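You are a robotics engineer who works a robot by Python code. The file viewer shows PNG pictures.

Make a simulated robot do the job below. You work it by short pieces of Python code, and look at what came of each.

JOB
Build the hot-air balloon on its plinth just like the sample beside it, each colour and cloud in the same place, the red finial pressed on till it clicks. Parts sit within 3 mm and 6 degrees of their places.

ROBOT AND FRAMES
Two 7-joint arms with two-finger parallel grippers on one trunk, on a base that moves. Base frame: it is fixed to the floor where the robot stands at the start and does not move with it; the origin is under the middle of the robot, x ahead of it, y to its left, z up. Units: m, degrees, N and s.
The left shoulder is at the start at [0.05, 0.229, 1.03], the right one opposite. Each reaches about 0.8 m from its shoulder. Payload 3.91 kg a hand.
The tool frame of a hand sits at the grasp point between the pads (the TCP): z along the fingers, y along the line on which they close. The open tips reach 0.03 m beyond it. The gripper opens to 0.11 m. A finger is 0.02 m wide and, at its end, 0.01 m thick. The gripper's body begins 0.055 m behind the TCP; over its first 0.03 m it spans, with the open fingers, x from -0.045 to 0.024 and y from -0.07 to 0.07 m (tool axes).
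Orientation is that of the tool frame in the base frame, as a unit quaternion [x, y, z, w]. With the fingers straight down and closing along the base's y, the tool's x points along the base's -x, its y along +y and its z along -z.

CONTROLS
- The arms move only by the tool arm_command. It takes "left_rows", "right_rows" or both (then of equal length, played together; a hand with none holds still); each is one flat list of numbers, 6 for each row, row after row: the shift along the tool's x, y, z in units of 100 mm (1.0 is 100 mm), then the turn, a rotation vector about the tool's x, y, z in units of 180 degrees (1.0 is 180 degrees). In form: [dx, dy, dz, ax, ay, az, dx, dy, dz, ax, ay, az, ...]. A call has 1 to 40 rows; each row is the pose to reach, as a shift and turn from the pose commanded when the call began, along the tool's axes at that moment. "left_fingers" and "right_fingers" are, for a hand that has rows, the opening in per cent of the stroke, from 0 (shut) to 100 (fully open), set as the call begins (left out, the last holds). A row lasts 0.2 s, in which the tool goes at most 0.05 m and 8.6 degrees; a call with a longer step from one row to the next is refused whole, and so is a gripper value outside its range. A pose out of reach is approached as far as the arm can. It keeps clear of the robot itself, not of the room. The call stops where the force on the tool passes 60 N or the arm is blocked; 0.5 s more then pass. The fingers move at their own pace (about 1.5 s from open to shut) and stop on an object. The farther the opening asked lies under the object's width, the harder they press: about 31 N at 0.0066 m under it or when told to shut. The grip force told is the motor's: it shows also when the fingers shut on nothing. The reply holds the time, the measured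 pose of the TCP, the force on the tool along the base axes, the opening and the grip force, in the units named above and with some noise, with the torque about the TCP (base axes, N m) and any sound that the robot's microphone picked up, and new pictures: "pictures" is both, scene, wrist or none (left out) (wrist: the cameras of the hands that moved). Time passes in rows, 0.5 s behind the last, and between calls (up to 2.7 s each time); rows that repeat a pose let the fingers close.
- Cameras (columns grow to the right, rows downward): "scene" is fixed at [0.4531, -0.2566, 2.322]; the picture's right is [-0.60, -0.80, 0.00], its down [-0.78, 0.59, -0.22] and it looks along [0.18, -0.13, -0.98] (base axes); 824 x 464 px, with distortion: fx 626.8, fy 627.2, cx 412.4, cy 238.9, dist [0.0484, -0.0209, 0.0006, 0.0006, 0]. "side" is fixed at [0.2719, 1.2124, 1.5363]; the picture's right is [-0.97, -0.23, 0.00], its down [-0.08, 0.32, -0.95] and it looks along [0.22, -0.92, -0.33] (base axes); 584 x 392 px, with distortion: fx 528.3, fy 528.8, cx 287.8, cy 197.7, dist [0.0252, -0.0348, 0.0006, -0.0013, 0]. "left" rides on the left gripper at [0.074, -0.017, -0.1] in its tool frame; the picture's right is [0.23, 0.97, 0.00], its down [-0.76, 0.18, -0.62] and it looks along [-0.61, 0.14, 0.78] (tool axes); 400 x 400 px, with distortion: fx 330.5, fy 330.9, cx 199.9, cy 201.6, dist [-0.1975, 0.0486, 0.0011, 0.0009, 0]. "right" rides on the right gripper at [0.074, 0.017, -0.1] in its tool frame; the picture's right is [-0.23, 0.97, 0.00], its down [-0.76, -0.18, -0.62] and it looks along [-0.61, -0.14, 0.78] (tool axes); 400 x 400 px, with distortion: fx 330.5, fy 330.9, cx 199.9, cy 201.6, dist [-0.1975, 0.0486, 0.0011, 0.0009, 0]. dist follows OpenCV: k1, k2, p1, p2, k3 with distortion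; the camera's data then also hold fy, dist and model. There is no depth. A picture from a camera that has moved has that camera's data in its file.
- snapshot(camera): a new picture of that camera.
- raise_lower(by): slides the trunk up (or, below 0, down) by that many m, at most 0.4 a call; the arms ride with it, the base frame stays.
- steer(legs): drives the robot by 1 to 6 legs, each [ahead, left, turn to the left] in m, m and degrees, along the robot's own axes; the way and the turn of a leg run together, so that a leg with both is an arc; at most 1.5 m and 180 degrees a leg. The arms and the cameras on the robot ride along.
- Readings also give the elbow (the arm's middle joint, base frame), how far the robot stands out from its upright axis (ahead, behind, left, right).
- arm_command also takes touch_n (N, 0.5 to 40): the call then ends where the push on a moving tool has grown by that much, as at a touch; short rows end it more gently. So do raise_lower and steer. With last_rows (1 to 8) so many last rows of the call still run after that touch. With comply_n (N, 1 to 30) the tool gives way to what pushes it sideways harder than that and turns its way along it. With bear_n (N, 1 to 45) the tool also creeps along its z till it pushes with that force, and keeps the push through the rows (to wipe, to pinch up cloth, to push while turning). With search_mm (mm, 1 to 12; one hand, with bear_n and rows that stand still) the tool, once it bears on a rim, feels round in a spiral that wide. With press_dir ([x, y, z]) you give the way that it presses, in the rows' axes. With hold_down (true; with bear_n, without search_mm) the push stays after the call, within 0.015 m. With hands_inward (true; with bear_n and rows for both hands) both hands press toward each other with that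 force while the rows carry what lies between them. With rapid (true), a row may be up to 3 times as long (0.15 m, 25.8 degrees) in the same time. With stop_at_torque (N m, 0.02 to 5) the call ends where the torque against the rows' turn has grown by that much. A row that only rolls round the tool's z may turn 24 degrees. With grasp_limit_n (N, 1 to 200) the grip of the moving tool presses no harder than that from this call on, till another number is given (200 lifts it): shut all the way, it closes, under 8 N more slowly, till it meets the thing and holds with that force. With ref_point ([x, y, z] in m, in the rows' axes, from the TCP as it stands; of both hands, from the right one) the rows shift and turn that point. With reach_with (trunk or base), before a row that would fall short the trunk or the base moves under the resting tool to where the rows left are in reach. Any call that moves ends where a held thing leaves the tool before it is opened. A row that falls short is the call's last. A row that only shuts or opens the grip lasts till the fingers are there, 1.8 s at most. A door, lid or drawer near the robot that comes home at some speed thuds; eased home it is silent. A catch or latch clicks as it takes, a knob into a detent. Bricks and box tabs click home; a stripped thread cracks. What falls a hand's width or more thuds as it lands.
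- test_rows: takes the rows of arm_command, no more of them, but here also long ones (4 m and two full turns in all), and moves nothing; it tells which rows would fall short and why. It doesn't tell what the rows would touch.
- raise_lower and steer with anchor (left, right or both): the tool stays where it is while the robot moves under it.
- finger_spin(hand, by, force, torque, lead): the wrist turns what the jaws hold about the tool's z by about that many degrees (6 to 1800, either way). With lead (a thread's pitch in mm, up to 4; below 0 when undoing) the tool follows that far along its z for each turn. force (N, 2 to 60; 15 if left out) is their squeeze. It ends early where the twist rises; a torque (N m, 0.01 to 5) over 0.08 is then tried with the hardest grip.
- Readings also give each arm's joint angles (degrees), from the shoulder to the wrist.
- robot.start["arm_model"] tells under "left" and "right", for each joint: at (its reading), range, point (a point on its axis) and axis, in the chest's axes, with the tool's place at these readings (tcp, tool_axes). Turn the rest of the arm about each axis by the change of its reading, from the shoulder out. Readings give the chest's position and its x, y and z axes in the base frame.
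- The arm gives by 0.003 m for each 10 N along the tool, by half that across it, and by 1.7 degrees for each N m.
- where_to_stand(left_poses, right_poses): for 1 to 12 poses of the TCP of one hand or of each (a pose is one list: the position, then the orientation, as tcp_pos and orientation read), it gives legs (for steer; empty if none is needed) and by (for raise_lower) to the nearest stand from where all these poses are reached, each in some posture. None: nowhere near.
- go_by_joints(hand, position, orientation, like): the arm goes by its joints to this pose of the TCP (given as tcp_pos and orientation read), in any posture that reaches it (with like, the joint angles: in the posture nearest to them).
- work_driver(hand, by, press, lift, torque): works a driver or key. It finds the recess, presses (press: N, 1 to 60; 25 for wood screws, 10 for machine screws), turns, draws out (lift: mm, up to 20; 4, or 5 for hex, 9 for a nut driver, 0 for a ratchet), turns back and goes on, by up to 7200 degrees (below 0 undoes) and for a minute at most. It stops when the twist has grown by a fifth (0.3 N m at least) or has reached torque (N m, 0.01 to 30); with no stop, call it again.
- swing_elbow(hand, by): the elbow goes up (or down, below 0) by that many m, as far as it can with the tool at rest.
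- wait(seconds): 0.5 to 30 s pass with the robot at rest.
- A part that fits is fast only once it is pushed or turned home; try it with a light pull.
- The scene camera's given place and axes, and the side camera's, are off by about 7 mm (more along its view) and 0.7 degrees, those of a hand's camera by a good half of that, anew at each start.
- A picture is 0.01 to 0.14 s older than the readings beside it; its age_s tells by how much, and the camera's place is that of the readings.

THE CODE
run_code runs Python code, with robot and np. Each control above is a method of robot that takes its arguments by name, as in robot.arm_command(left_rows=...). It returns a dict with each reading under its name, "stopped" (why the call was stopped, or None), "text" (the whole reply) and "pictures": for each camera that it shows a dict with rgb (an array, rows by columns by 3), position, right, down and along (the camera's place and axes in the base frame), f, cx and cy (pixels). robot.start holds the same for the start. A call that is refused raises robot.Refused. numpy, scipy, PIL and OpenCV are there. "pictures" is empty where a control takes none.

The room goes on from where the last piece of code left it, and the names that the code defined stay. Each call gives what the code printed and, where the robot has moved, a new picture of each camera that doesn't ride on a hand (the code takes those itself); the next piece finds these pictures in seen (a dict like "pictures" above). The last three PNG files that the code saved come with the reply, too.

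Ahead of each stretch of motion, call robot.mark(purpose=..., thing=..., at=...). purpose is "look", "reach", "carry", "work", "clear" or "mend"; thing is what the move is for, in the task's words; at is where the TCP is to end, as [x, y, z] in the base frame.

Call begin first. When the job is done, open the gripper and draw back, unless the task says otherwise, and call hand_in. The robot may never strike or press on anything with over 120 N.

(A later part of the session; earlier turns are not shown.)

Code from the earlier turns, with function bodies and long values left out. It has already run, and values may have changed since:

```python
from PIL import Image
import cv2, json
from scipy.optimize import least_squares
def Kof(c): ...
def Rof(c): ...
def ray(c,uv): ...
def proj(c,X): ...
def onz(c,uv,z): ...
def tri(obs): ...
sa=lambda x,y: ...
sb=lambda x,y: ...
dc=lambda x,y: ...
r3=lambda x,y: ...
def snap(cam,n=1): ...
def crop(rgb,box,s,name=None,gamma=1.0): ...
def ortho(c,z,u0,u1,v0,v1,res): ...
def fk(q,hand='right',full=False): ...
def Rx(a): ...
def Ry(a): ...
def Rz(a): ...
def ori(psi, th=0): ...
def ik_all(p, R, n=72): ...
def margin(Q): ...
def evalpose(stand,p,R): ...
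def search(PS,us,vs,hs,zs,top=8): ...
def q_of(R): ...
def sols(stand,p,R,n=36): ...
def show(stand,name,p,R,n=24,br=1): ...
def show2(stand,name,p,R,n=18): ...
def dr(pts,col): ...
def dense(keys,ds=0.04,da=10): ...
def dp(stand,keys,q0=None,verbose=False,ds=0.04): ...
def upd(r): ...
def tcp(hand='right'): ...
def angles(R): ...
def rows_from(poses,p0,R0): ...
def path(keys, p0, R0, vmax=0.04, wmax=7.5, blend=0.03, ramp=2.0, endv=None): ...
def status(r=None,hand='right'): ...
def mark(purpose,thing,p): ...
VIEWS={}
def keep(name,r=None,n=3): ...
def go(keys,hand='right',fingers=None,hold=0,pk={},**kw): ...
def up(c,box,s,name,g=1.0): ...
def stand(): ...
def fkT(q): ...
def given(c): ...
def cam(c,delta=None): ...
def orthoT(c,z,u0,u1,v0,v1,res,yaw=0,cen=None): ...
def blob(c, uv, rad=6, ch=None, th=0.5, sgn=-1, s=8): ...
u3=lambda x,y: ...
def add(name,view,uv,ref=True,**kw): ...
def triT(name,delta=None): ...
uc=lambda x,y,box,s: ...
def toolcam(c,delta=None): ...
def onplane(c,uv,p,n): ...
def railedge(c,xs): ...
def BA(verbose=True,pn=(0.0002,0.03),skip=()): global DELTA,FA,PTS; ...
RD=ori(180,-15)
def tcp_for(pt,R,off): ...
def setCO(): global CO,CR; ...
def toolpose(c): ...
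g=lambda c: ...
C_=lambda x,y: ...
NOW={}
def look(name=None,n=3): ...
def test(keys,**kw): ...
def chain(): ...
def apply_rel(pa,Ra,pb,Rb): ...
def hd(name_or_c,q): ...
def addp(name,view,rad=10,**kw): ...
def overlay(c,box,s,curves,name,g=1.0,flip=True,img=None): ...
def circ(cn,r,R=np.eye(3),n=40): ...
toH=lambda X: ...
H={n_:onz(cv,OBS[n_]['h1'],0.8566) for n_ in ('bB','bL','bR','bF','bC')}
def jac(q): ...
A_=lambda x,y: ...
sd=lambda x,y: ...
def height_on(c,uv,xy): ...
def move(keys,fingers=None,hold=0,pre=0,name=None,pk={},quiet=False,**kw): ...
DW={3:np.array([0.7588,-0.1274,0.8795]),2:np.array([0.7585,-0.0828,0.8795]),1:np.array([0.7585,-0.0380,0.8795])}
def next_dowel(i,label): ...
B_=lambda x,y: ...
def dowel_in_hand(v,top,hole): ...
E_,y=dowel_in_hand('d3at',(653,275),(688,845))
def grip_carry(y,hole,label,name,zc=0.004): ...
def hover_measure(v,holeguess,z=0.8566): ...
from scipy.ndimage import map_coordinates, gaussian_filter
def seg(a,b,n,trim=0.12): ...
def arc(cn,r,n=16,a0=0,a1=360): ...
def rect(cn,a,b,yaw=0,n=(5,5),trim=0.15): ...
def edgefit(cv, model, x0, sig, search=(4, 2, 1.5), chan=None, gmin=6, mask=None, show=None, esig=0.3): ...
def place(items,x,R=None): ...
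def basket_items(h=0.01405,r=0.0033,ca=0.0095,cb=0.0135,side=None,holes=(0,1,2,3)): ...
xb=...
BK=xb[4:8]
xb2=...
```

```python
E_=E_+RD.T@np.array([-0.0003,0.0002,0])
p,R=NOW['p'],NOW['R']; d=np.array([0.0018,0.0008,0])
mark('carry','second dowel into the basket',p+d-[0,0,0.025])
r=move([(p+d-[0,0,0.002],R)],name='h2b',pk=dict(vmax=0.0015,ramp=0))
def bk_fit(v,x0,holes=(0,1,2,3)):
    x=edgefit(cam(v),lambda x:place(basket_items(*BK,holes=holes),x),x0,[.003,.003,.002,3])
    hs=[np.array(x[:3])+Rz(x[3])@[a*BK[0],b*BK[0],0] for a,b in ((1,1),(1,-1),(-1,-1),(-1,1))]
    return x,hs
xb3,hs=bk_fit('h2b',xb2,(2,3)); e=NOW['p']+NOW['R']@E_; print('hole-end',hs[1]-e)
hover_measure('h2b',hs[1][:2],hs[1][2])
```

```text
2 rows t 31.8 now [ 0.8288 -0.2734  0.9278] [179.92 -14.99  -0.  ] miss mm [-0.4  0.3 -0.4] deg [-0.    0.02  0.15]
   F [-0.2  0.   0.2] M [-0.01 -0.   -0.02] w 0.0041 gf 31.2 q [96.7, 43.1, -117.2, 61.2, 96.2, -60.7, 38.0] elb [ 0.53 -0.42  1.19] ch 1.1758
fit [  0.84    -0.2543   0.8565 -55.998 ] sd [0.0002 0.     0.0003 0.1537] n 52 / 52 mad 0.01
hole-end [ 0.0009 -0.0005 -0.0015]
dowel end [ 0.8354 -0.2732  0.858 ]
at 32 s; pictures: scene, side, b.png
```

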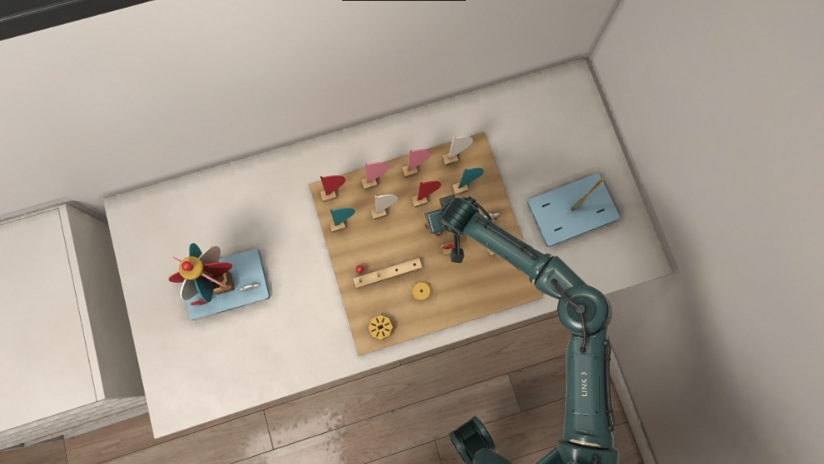

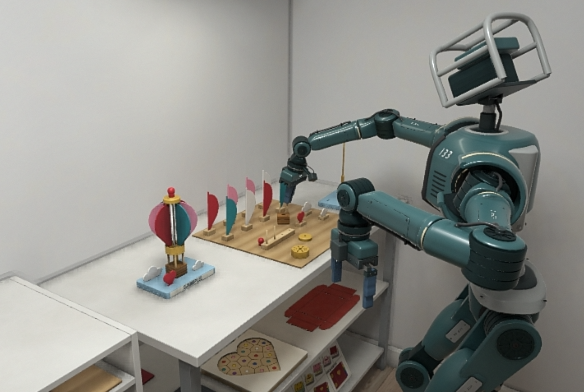

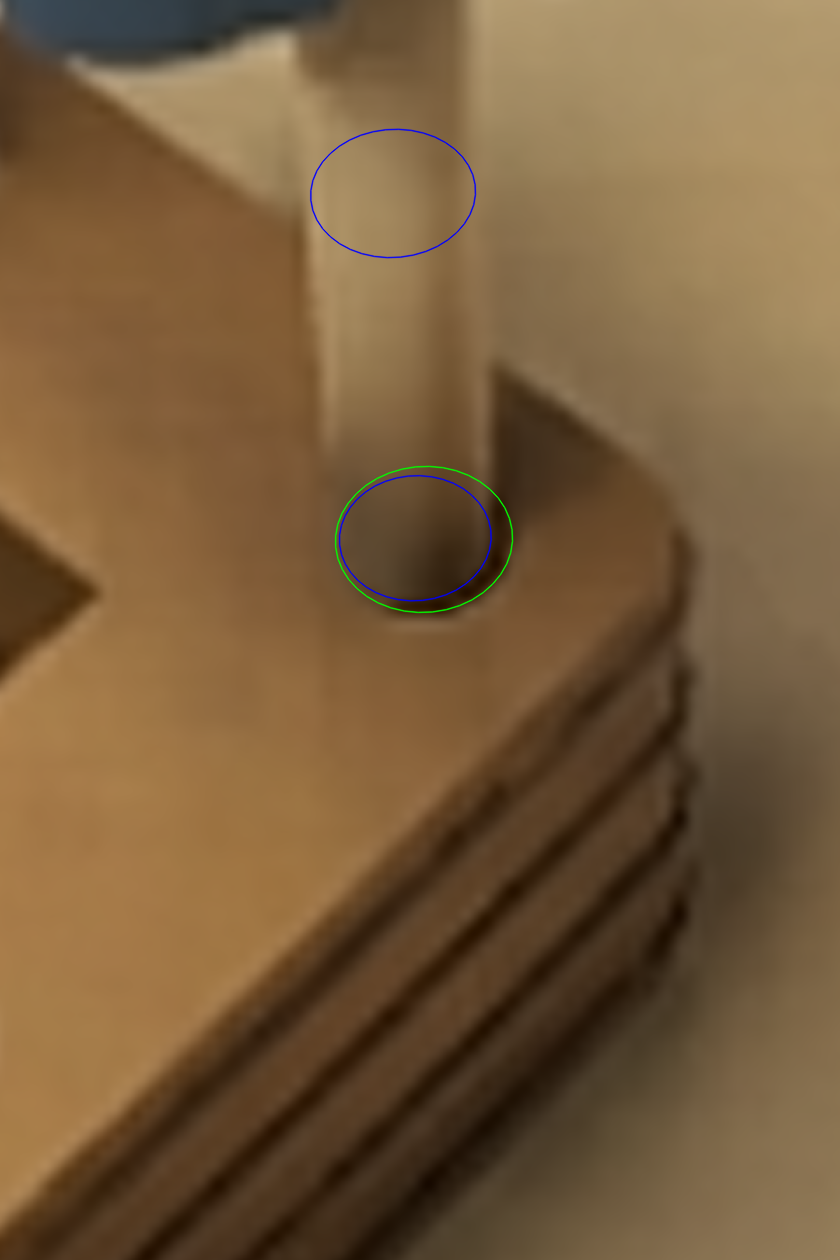

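```python
def sink(d,depth,name,first=0.002,v=0.0035,touch=3):
    p,R=NOW['p'],NOW['R']; d=np.array([d[0],d[1],0])
    return move([(p+d-[0,0,first],R),(p+d-[0,0,depth],R)],name=name,pk=dict(vmax=v,blend=0.0,ramp=1.0),touch_n=touch)
z0=NOW['p'][2]
r=sink((0.0005,-0.0005),0.0265,'i2'); print('went',z0-NOW['p'][2])
xb4,hs=bk_fit('i2',xb3,(2,3)); e=NOW['p']+NOW['R']@E_; print('hole-end',hs[1]-e)
up(VIEWS['i2'],(130,30,280,190),7,'a.png')
```

```text
9 rows t 34.1 now [ 0.8306 -0.2737  0.9067] [179.95 -14.93  -0.01] miss mm [1.3 0.3 5.4] deg [-0.    0.06  0.03]
   F [-1.1 -0.4  0.3] M [-0.01  0.01  0.04] w 0.0041 gf 31.3 q [93.8, 42.4, -116.6, 59.5, 95.7, -58.8, 37.7] elb [ 0.53 -0.41  1.18] ch 1.1758
    ["stopped in row 9 (right hand): the force on the tool changed by as much as was asked; the commanded pose now lies on the row's line, as far along as the tool got"]
went 0.021093091957915977
fit [  0.8414  -0.2543   0.8559 -54.13  ] sd [0.0002 0.     0.0003 0.1395] n 52 / 52 mad 0.09
hole-end [ 0.0012 -0.0004  0.019 ]
at 34 s; pictures: scene, side, a.png
```

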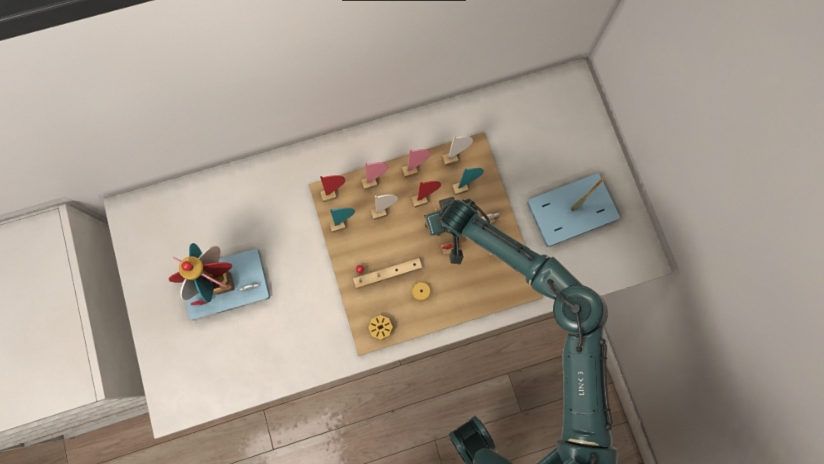

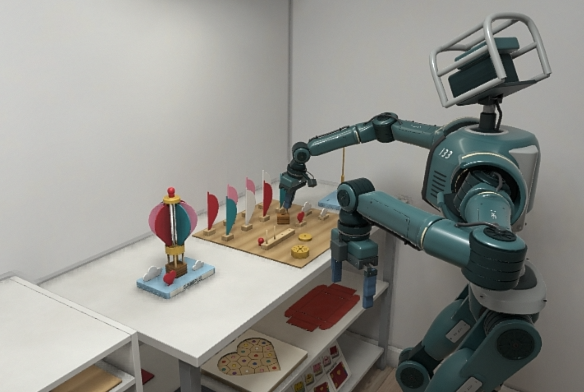

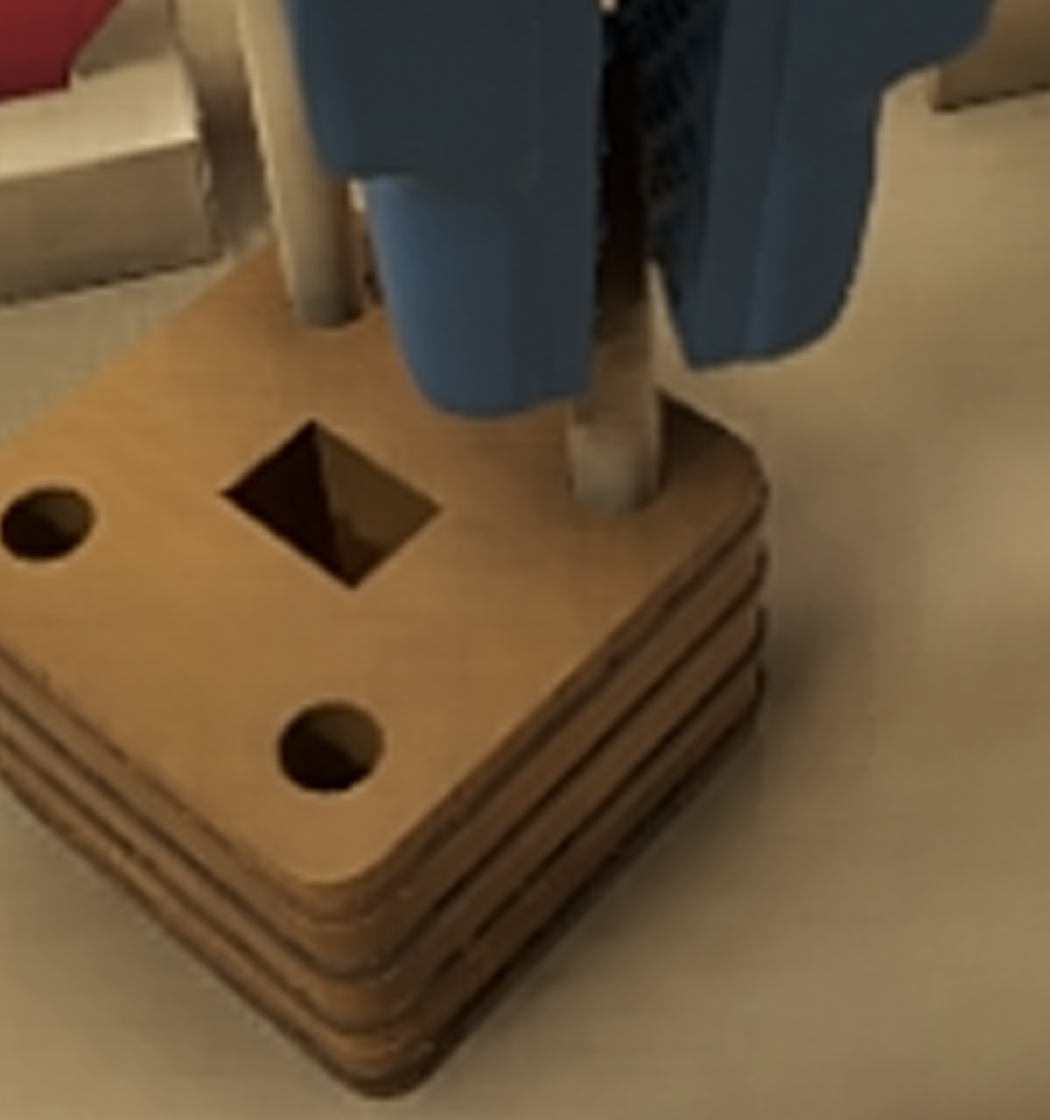

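```python
DW[2]+= [0.001,0.0007,0.001]
next_dowel(2,'third dowel')
up(VIEWS['d2at'],(0,0,400,400),3,'b.png')
```

```text
1 rows t 34.8 now [ 0.8306 -0.2738  0.9067] [179.95 -14.93  -0.01] miss mm [ 0.  -0.1 -0. ] deg [ 0.  0. -0.]
   F [1.5 0.1 0.3] M [ 0.01 -0.03  0.03] w 0.0126 gf 0.0 q [93.8, 42.4, -116.6, 59.5, 95.7, -58.8, 37.7] elb [ 0.53 -0.41  1.18] ch 1.1758
15 rows t 38.4 now [ 0.755  -0.0812  0.9006] [179.86 -14.98   0.04] miss mm [ 0.9  0.9 -0.2] deg [ 0.04  0.02 -0.14]
   F [-0.7  0.2 -1.3] M [0.02 0.02 0.02] w 0.0155 gf 0.1 q [95.3, 23.4, -118.0, 68.2, 90.2, -61.4, 66.7] elb [ 0.55 -0.31  1.19] ch 1.1729
at 38 s; pictures: scene, side, a.png, b.png
```

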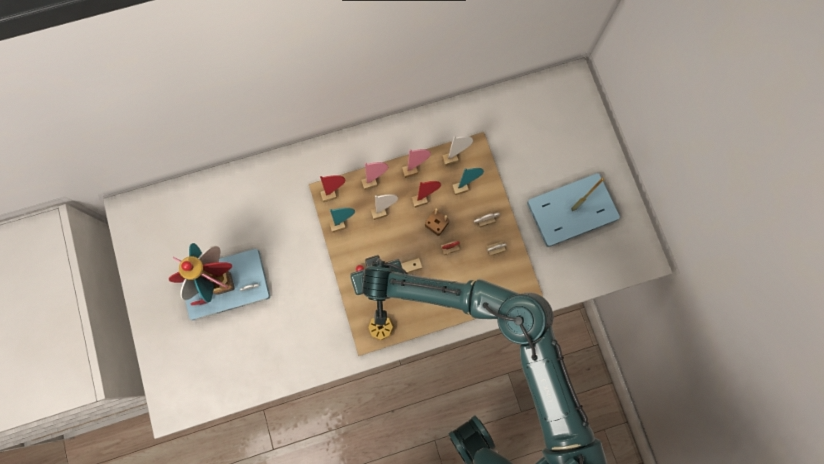

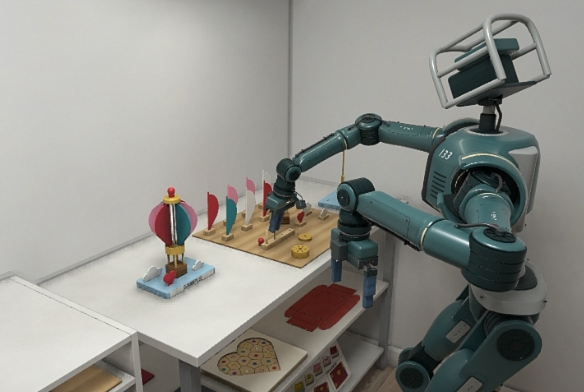

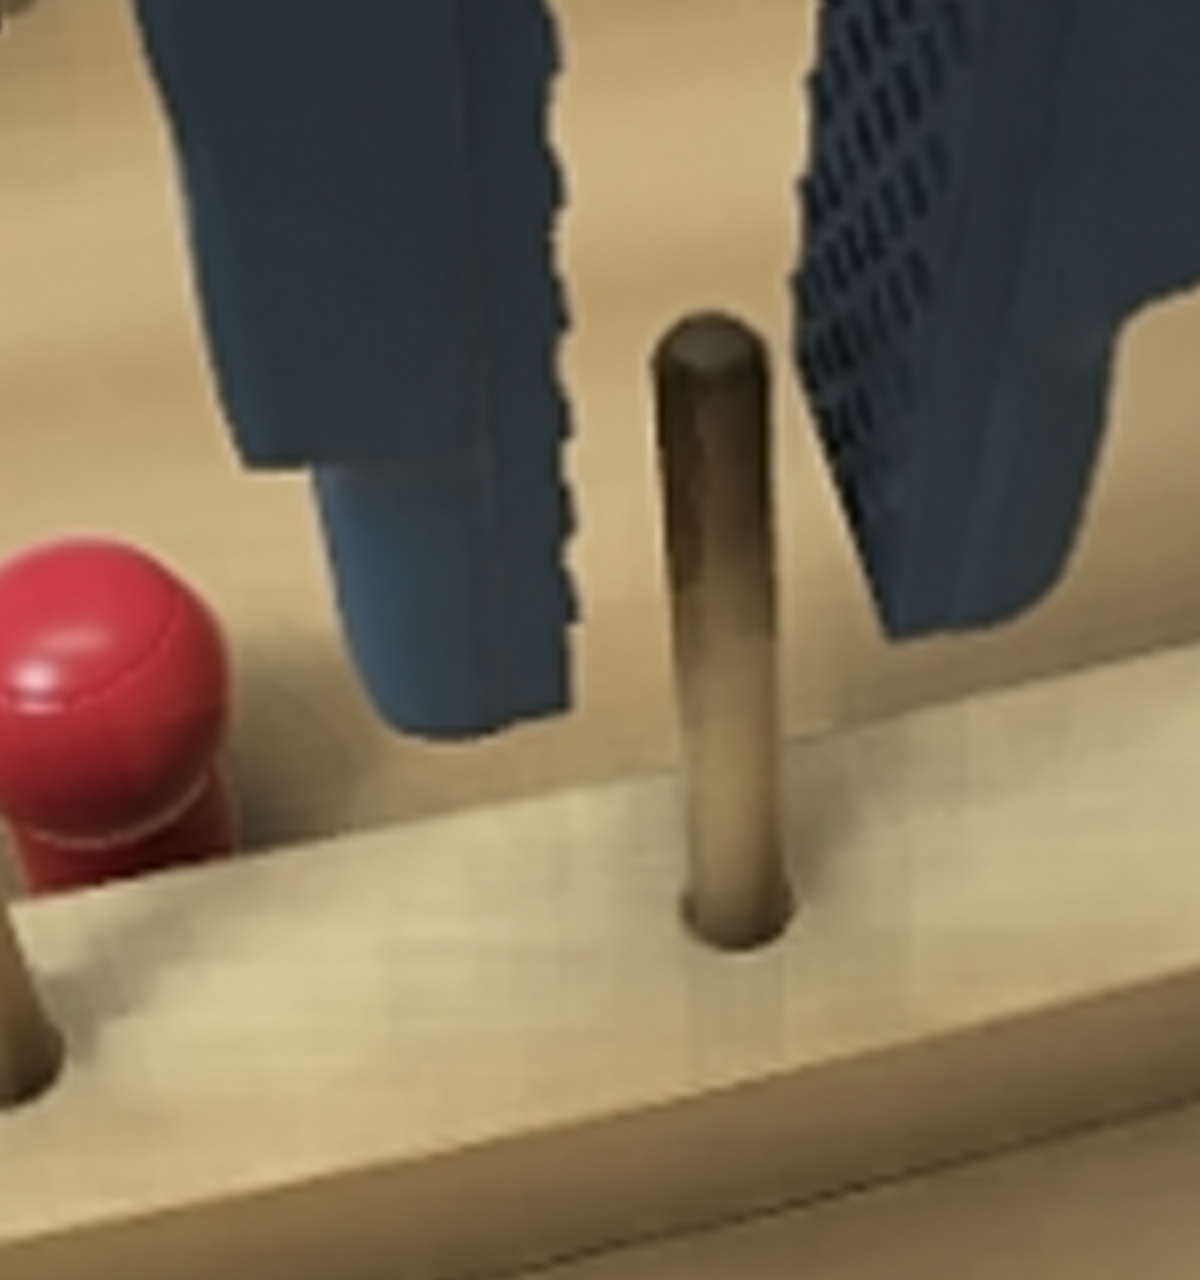

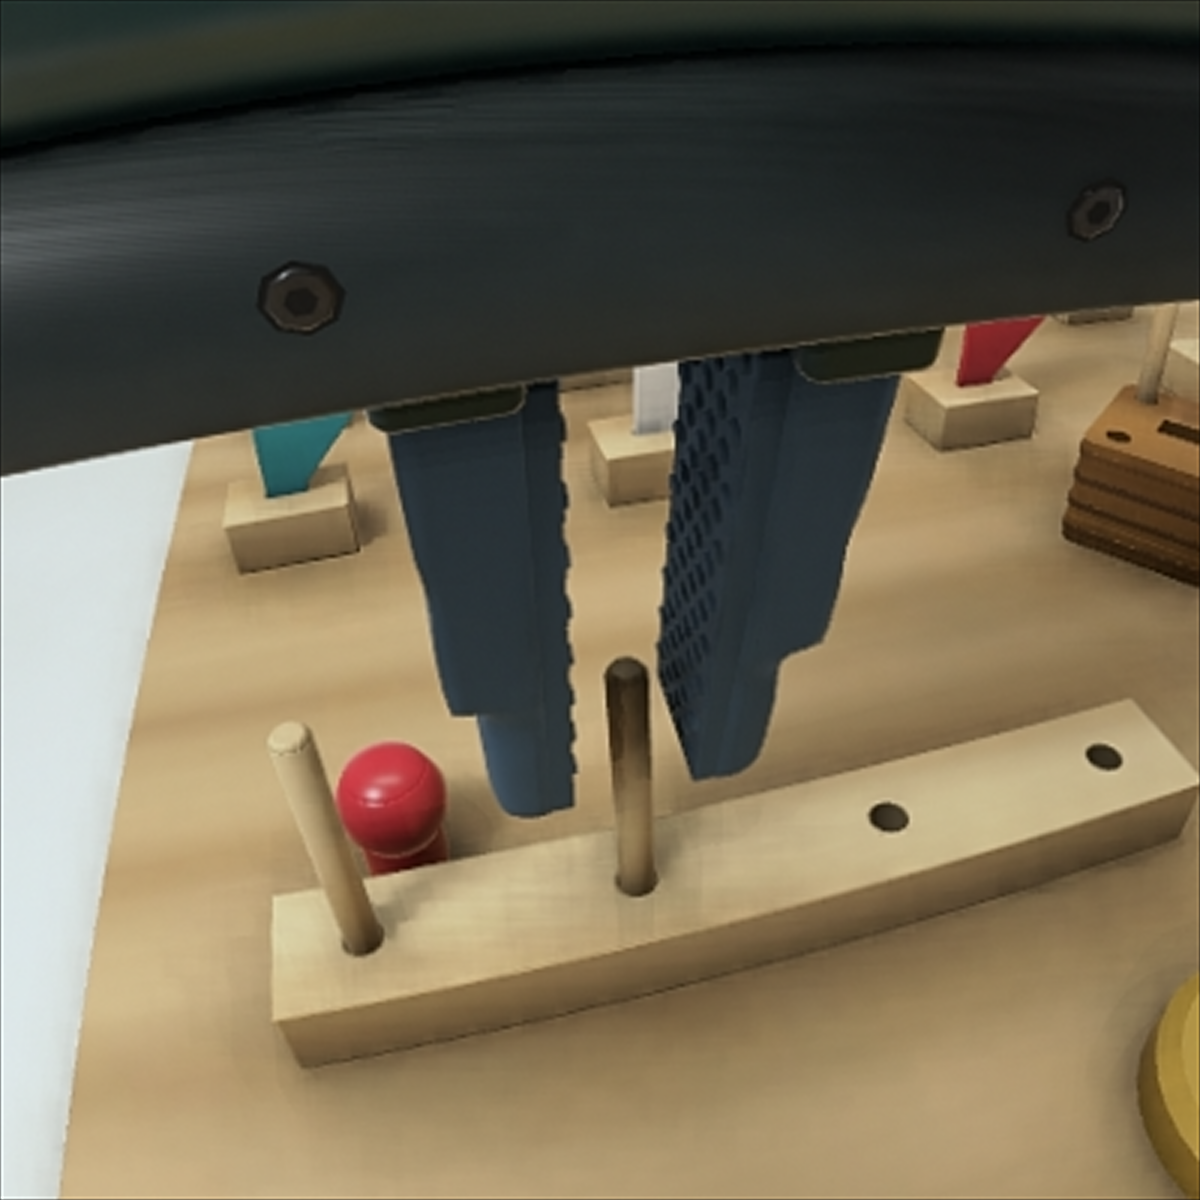

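```python
E_,y=dowel_in_hand('d2at',(711,345),(737,905)); E_=E_+RD.T@np.array([0.0005,0,0]); print(E_,y, hs)
grip_carry(y,hs[3][:2],'third dowel','h3',zc=0.003)
xb5,hs=bk_fit('h3',xb4,(2,3)); e=NOW['p']+NOW['R']@E_; print('hole-end',hs[3]-e)
hover_measure('h3',hs[3][:2],hs[3][2])
```

```text
top [ 0.7583 -0.0821  0.8883] hole [ 0.7582 -0.0818  0.8435] in tool [-0.0001 -0.0009  0.0128] [ 0.0116 -0.0007  0.056 ]
[0.0147 0.     0.0712] -0.0008252752355414776 [array([ 0.861 , -0.2575,  0.8559]), array([ 0.8383, -0.2739,  0.8559]), array([ 0.8219, -0.2512,  0.8559]), array([ 0.8446, -0.2348,  0.8559])]
2 rows t 39.1 now [ 0.7537 -0.082   0.9016] [179.87 -15.09   0.05] miss mm [-1.3 -0.   1. ] deg [ 0.01 -0.12  0.01]
   F [ 0.   0.2 -0.7] M [0.02 0.01 0.  ] w 0.0044 gf 30.9 q [95.3, 23.6, -118.0, 68.5, 90.0, -61.3, 66.9] elb [ 0.55 -0.32  1.19] ch 1.1729
14 rows t 42.3 now [ 0.8399 -0.2358  0.9332] [179.98 -15.14   0.11] miss mm [-0.4 -1.   1. ] deg [ 0.11 -0.14 -0.02]
   F [ 0.  -0.6 -0.5] M [-0.03  0.01  0.  ] w 0.0044 gf 31.0 q [95.1, 36.5, -115.3, 54.4, 97.3, -62.4, 38.0] elb [ 0.54 -0.38  1.19] ch 1.1734
fit [  0.8398  -0.2539   0.8579 -54.3765] sd [0.0002 0.0001 0.0004 0.1642] n 49 / 52 mad 0.09
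hole-end [-0.0013  0.0013 -0.0027]
dowel end [ 0.8443 -0.2357  0.8606]
at 42 s; pictures: scene, side, a.png, b.png
```

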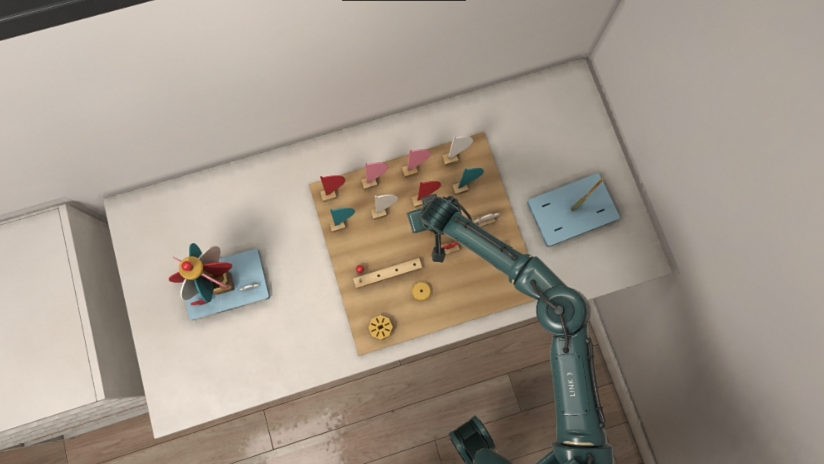

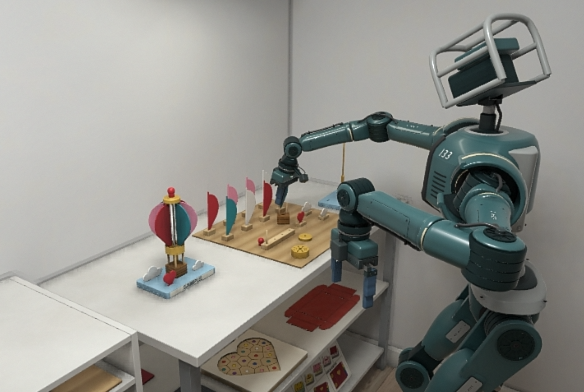

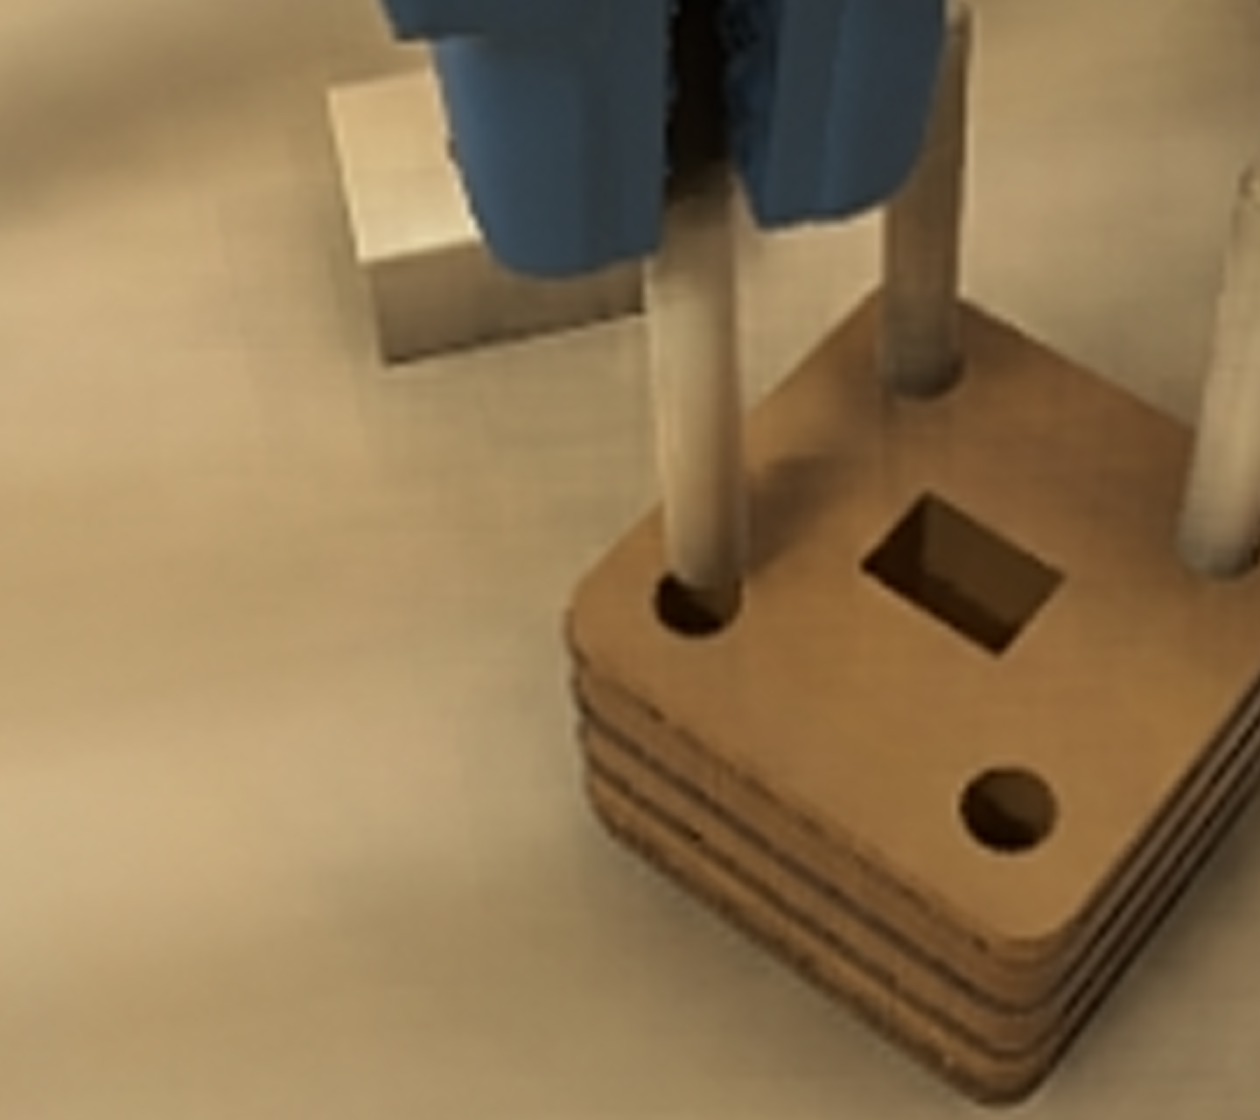

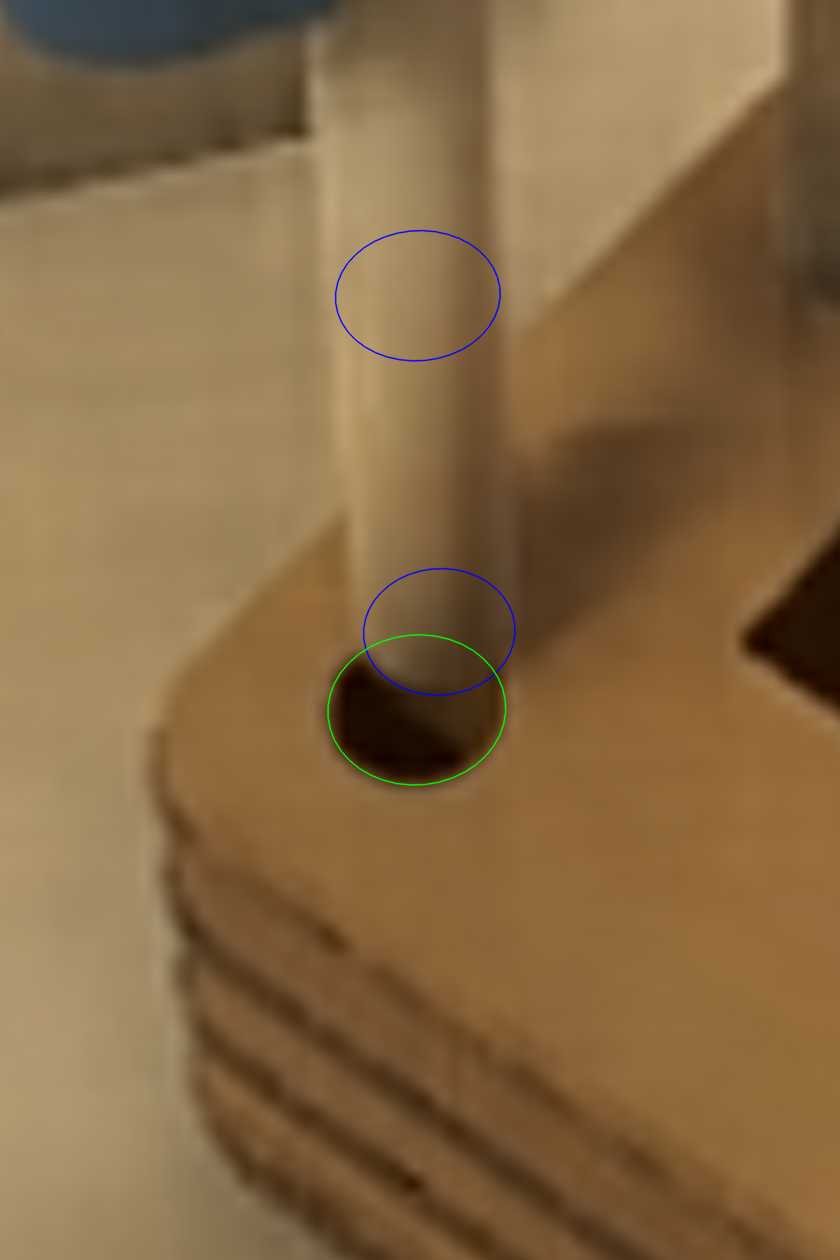

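```python
z0=NOW['p'][2]
r=sink((-0.0014,0.0008),0.027,'i3',first=0.0012); print('went',z0-NOW['p'][2])
xb6,hs=bk_fit('i3',xb5,(2,)); e=NOW['p']+NOW['R']@E_; print('hole-end',hs[3]-e)
up(VIEWS['i3'],(100,30,250,190),7,'a.png')
```

```text
9 rows t 44.6 now [ 0.838  -0.2341  0.9076] [179.9  -15.     0.07] miss mm [-0.6  0.9  1.5] deg [-0.04  0.14 -0.08]
   F [-0.7 -0.2  0.4] M [-0.01  0.03  0.02] w 0.0044 gf 30.8 q [92.4, 36.0, -114.9, 54.0, 96.2, -60.3, 38.7] elb [ 0.54 -0.38  1.17] ch 1.1734
    ["stopped in row 9 (right hand): the force on the tool changed by as much as was asked; the commanded pose now lies on the row's line, as far along as the tool got"]
went 0.025527090187411283
fit [  0.8397  -0.254    0.8559 -53.4959] sd [0.0003 0.0001 0.0004 0.2138] n 36 / 36 mad 0.08
hole-end [ 0.0004 -0.0005  0.0209]
at 45 s; pictures: scene, side, a.png
```

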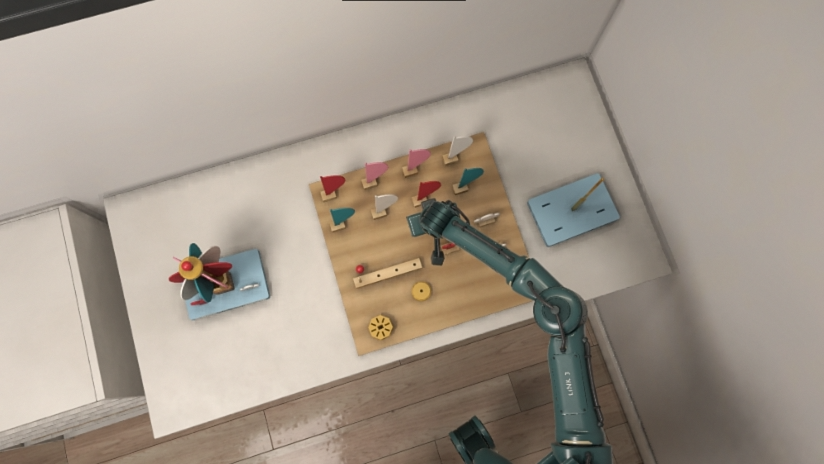

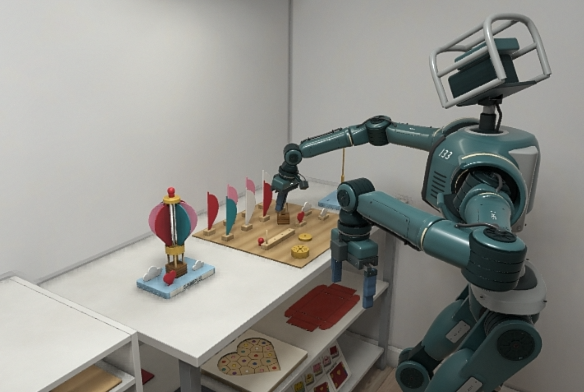

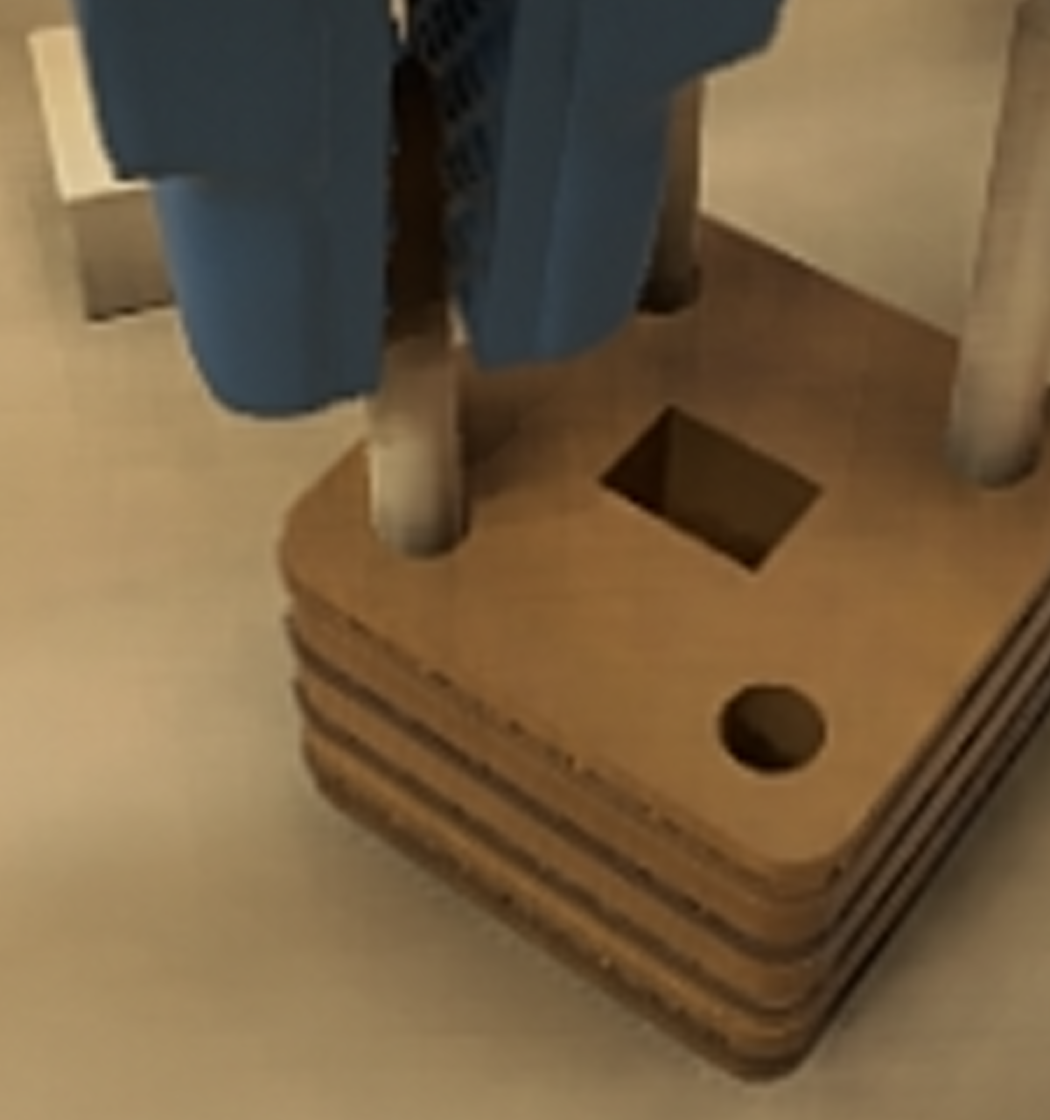

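```python
DW[1]+= [0.0,0.0005,0.0005]
next_dowel(1,'fourth dowel')
up(VIEWS['d1at'],(0,0,400,400),3,'b.png')
```

```text
1 rows t 45.3 now [ 0.838  -0.2342  0.9075] [179.89 -14.99   0.07] miss mm [ 0.  -0.1 -0.1] deg [ 0.    0.01 -0.01]
   F [ 0.1 -0.5  0.5] M [0.01 0.01 0.01] w 0.0125 gf 0.1 q [92.4, 36.0, -114.9, 54.0, 96.2, -60.3, 38.7] elb [ 0.54 -0.38  1.17] ch 1.1734
15 rows t 48.7 now [ 0.7538 -0.0396  0.9004] [179.79 -14.9   -0.05] miss mm [ 0.8 -2.1  0.1] deg [-0.05  0.1  -0.21]
   F [ 0.1  0.7 -0.6] M [ 0.03 -0.01 -0.01] w 0.0156 gf 0.1 q [92.9, 16.3, -115.8, 60.5, 90.9, -63.2, 66.3] elb [ 0.55 -0.28  1.18] ch 1.1733
at 49 s; pictures: scene, side, a.png, b.png
```

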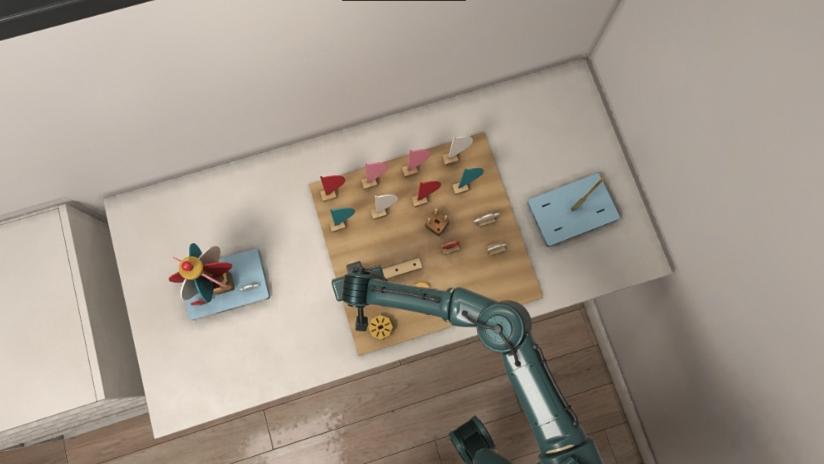

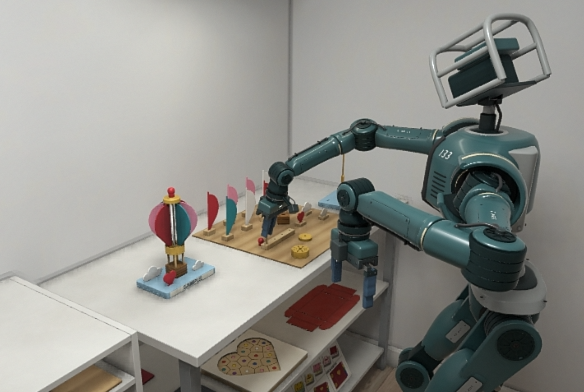

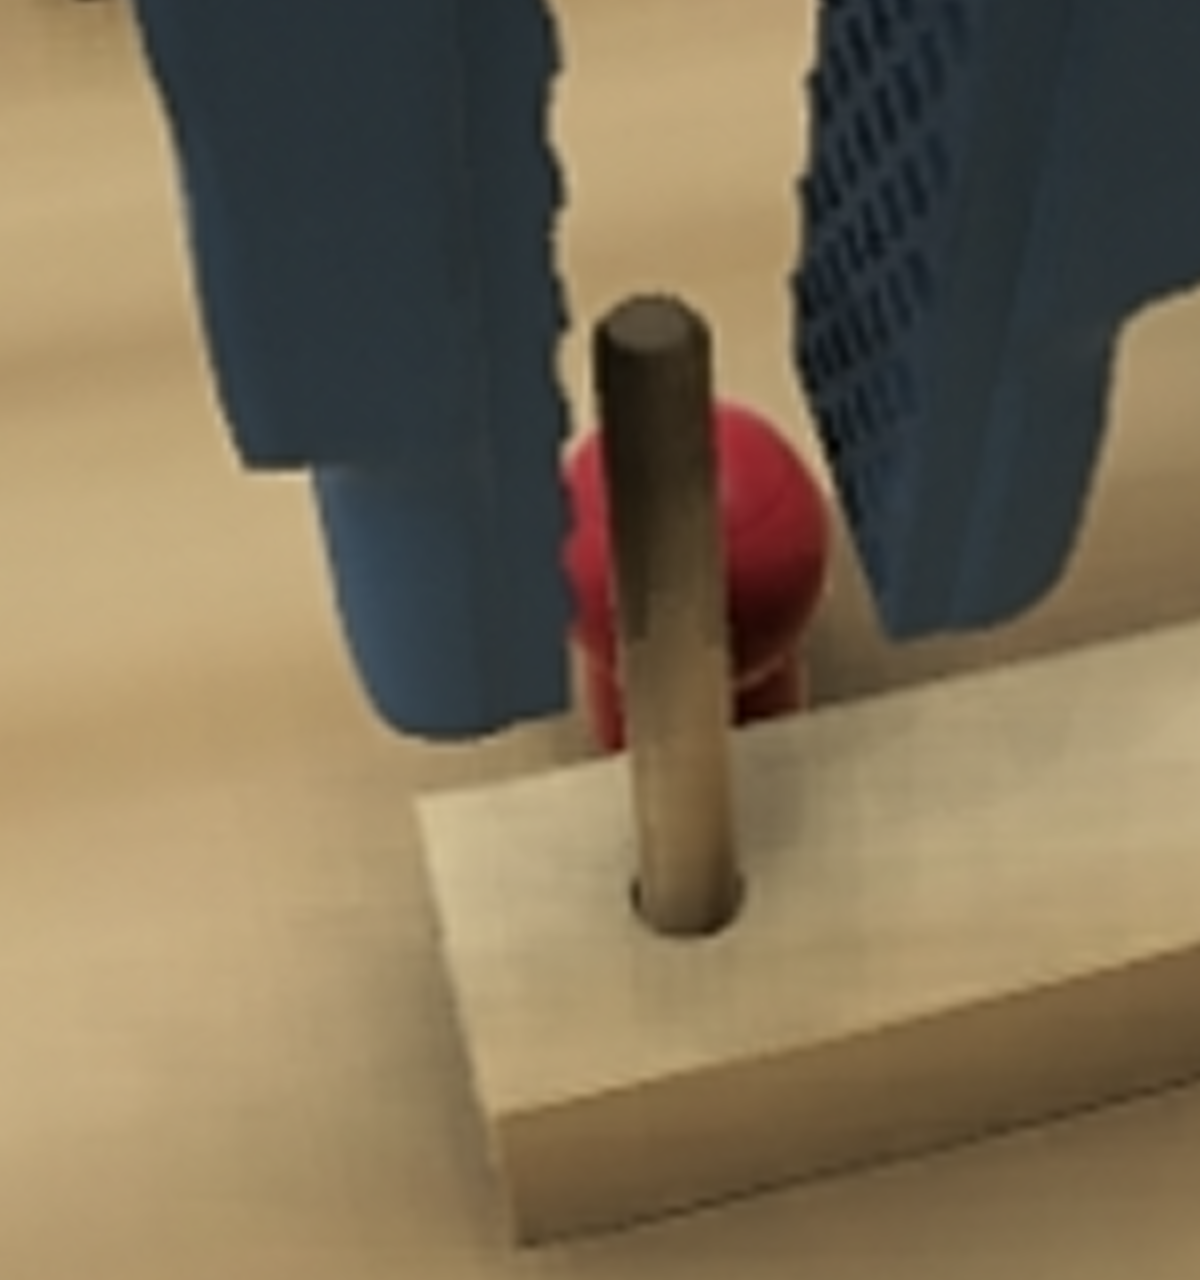

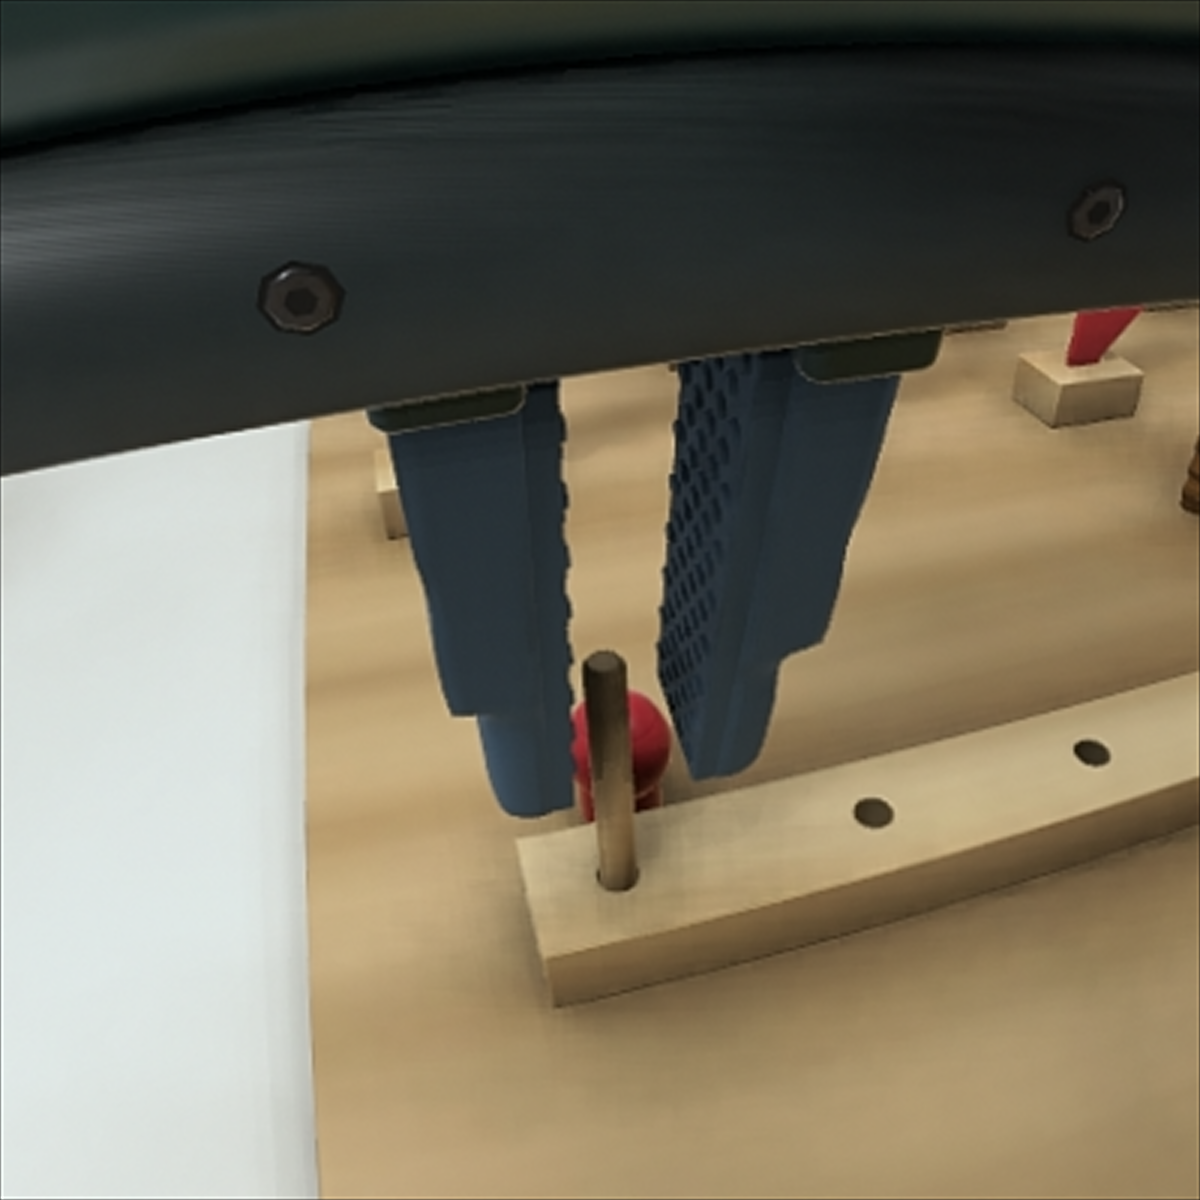

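```python
E_,y=dowel_in_hand('d1at',(652,328),(688,892)); E_=E_+RD.T@np.array([0.0005,0,0]); print(E_,y)
grip_carry(y,hs[2][:2]+[0,0.0007],'fourth dowel','h4',zc=0.003)
def bk_fit(v,x0,holes=(0,1,2,3),show=None,sz=.001):
    x0=np.array(x0); x0[2]=0.8566
    x=edgefit(cam(v),lambda x:place(basket_items(*BK,holes=holes),x),x0,[.003,.003,sz,3],show=show)
    hs=[np.array(x[:3])+Rz(x[3])@[a*BK[0],b*BK[0],0] for a,b in ((1,1),(1,-1),(-1,-1),(-1,1))]
    return x,hs
xb7,hs=bk_fit('h4',xb6,(1,2,3),show=('c.png',None)); e=NOW['p']+NOW['R']@E_; print('hole-end',hs[2]-e)
hover_measure('h4',hs[2][:2],hs[2][2])
```

```text
top [ 0.759  -0.038   0.8883] hole [ 0.7586 -0.0377  0.8435] in tool [-0.0019  0.0016  0.013 ] [0.01   0.002  0.0562]
[0.0129 0.     0.0715] 0.0018237045107130391
2 rows t 49.2 now [ 0.7549 -0.0364  0.9001] [179.88 -14.94   0.04] miss mm [ 1.1  1.3 -0.4] deg [ 0.09 -0.04  0.09]
   F [-0.3 -1.  -0.5] M [-0.01 -0.03 -0.02] w 0.0046 gf 31.1 q [92.8, 15.9, -115.7, 59.8, 91.1, -63.3, 66.1] elb [ 0.55 -0.27  1.18] ch 1.1733
16 rows t 52.7 now [ 0.8138 -0.2492  0.9331] [179.89 -15.     0.  ] miss mm [-0.3  1.2  1.1] deg [ 0.    0.   -0.11]
   F [-0.6 -0.2 -0.4] M [-0.02  0.   -0.03] w 0.0045 gf 30.7 q [96.3, 43.4, -114.1, 66.4, 91.7, -62.7, 44.0] elb [ 0.53 -0.42  1.2 ] ch 1.1764
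fit [  0.8407  -0.2538   0.8568 -53.3971] sd [0.0004 0.0001 0.0005 0.198 ] n 43 / 68 mad 0.11
hole-end [ 0.0014 -0.0018 -0.0038]
dowel end [ 0.8198 -0.2492  0.8607]
at 53 s; pictures: scene, side, a.png, c.png, b.png
```

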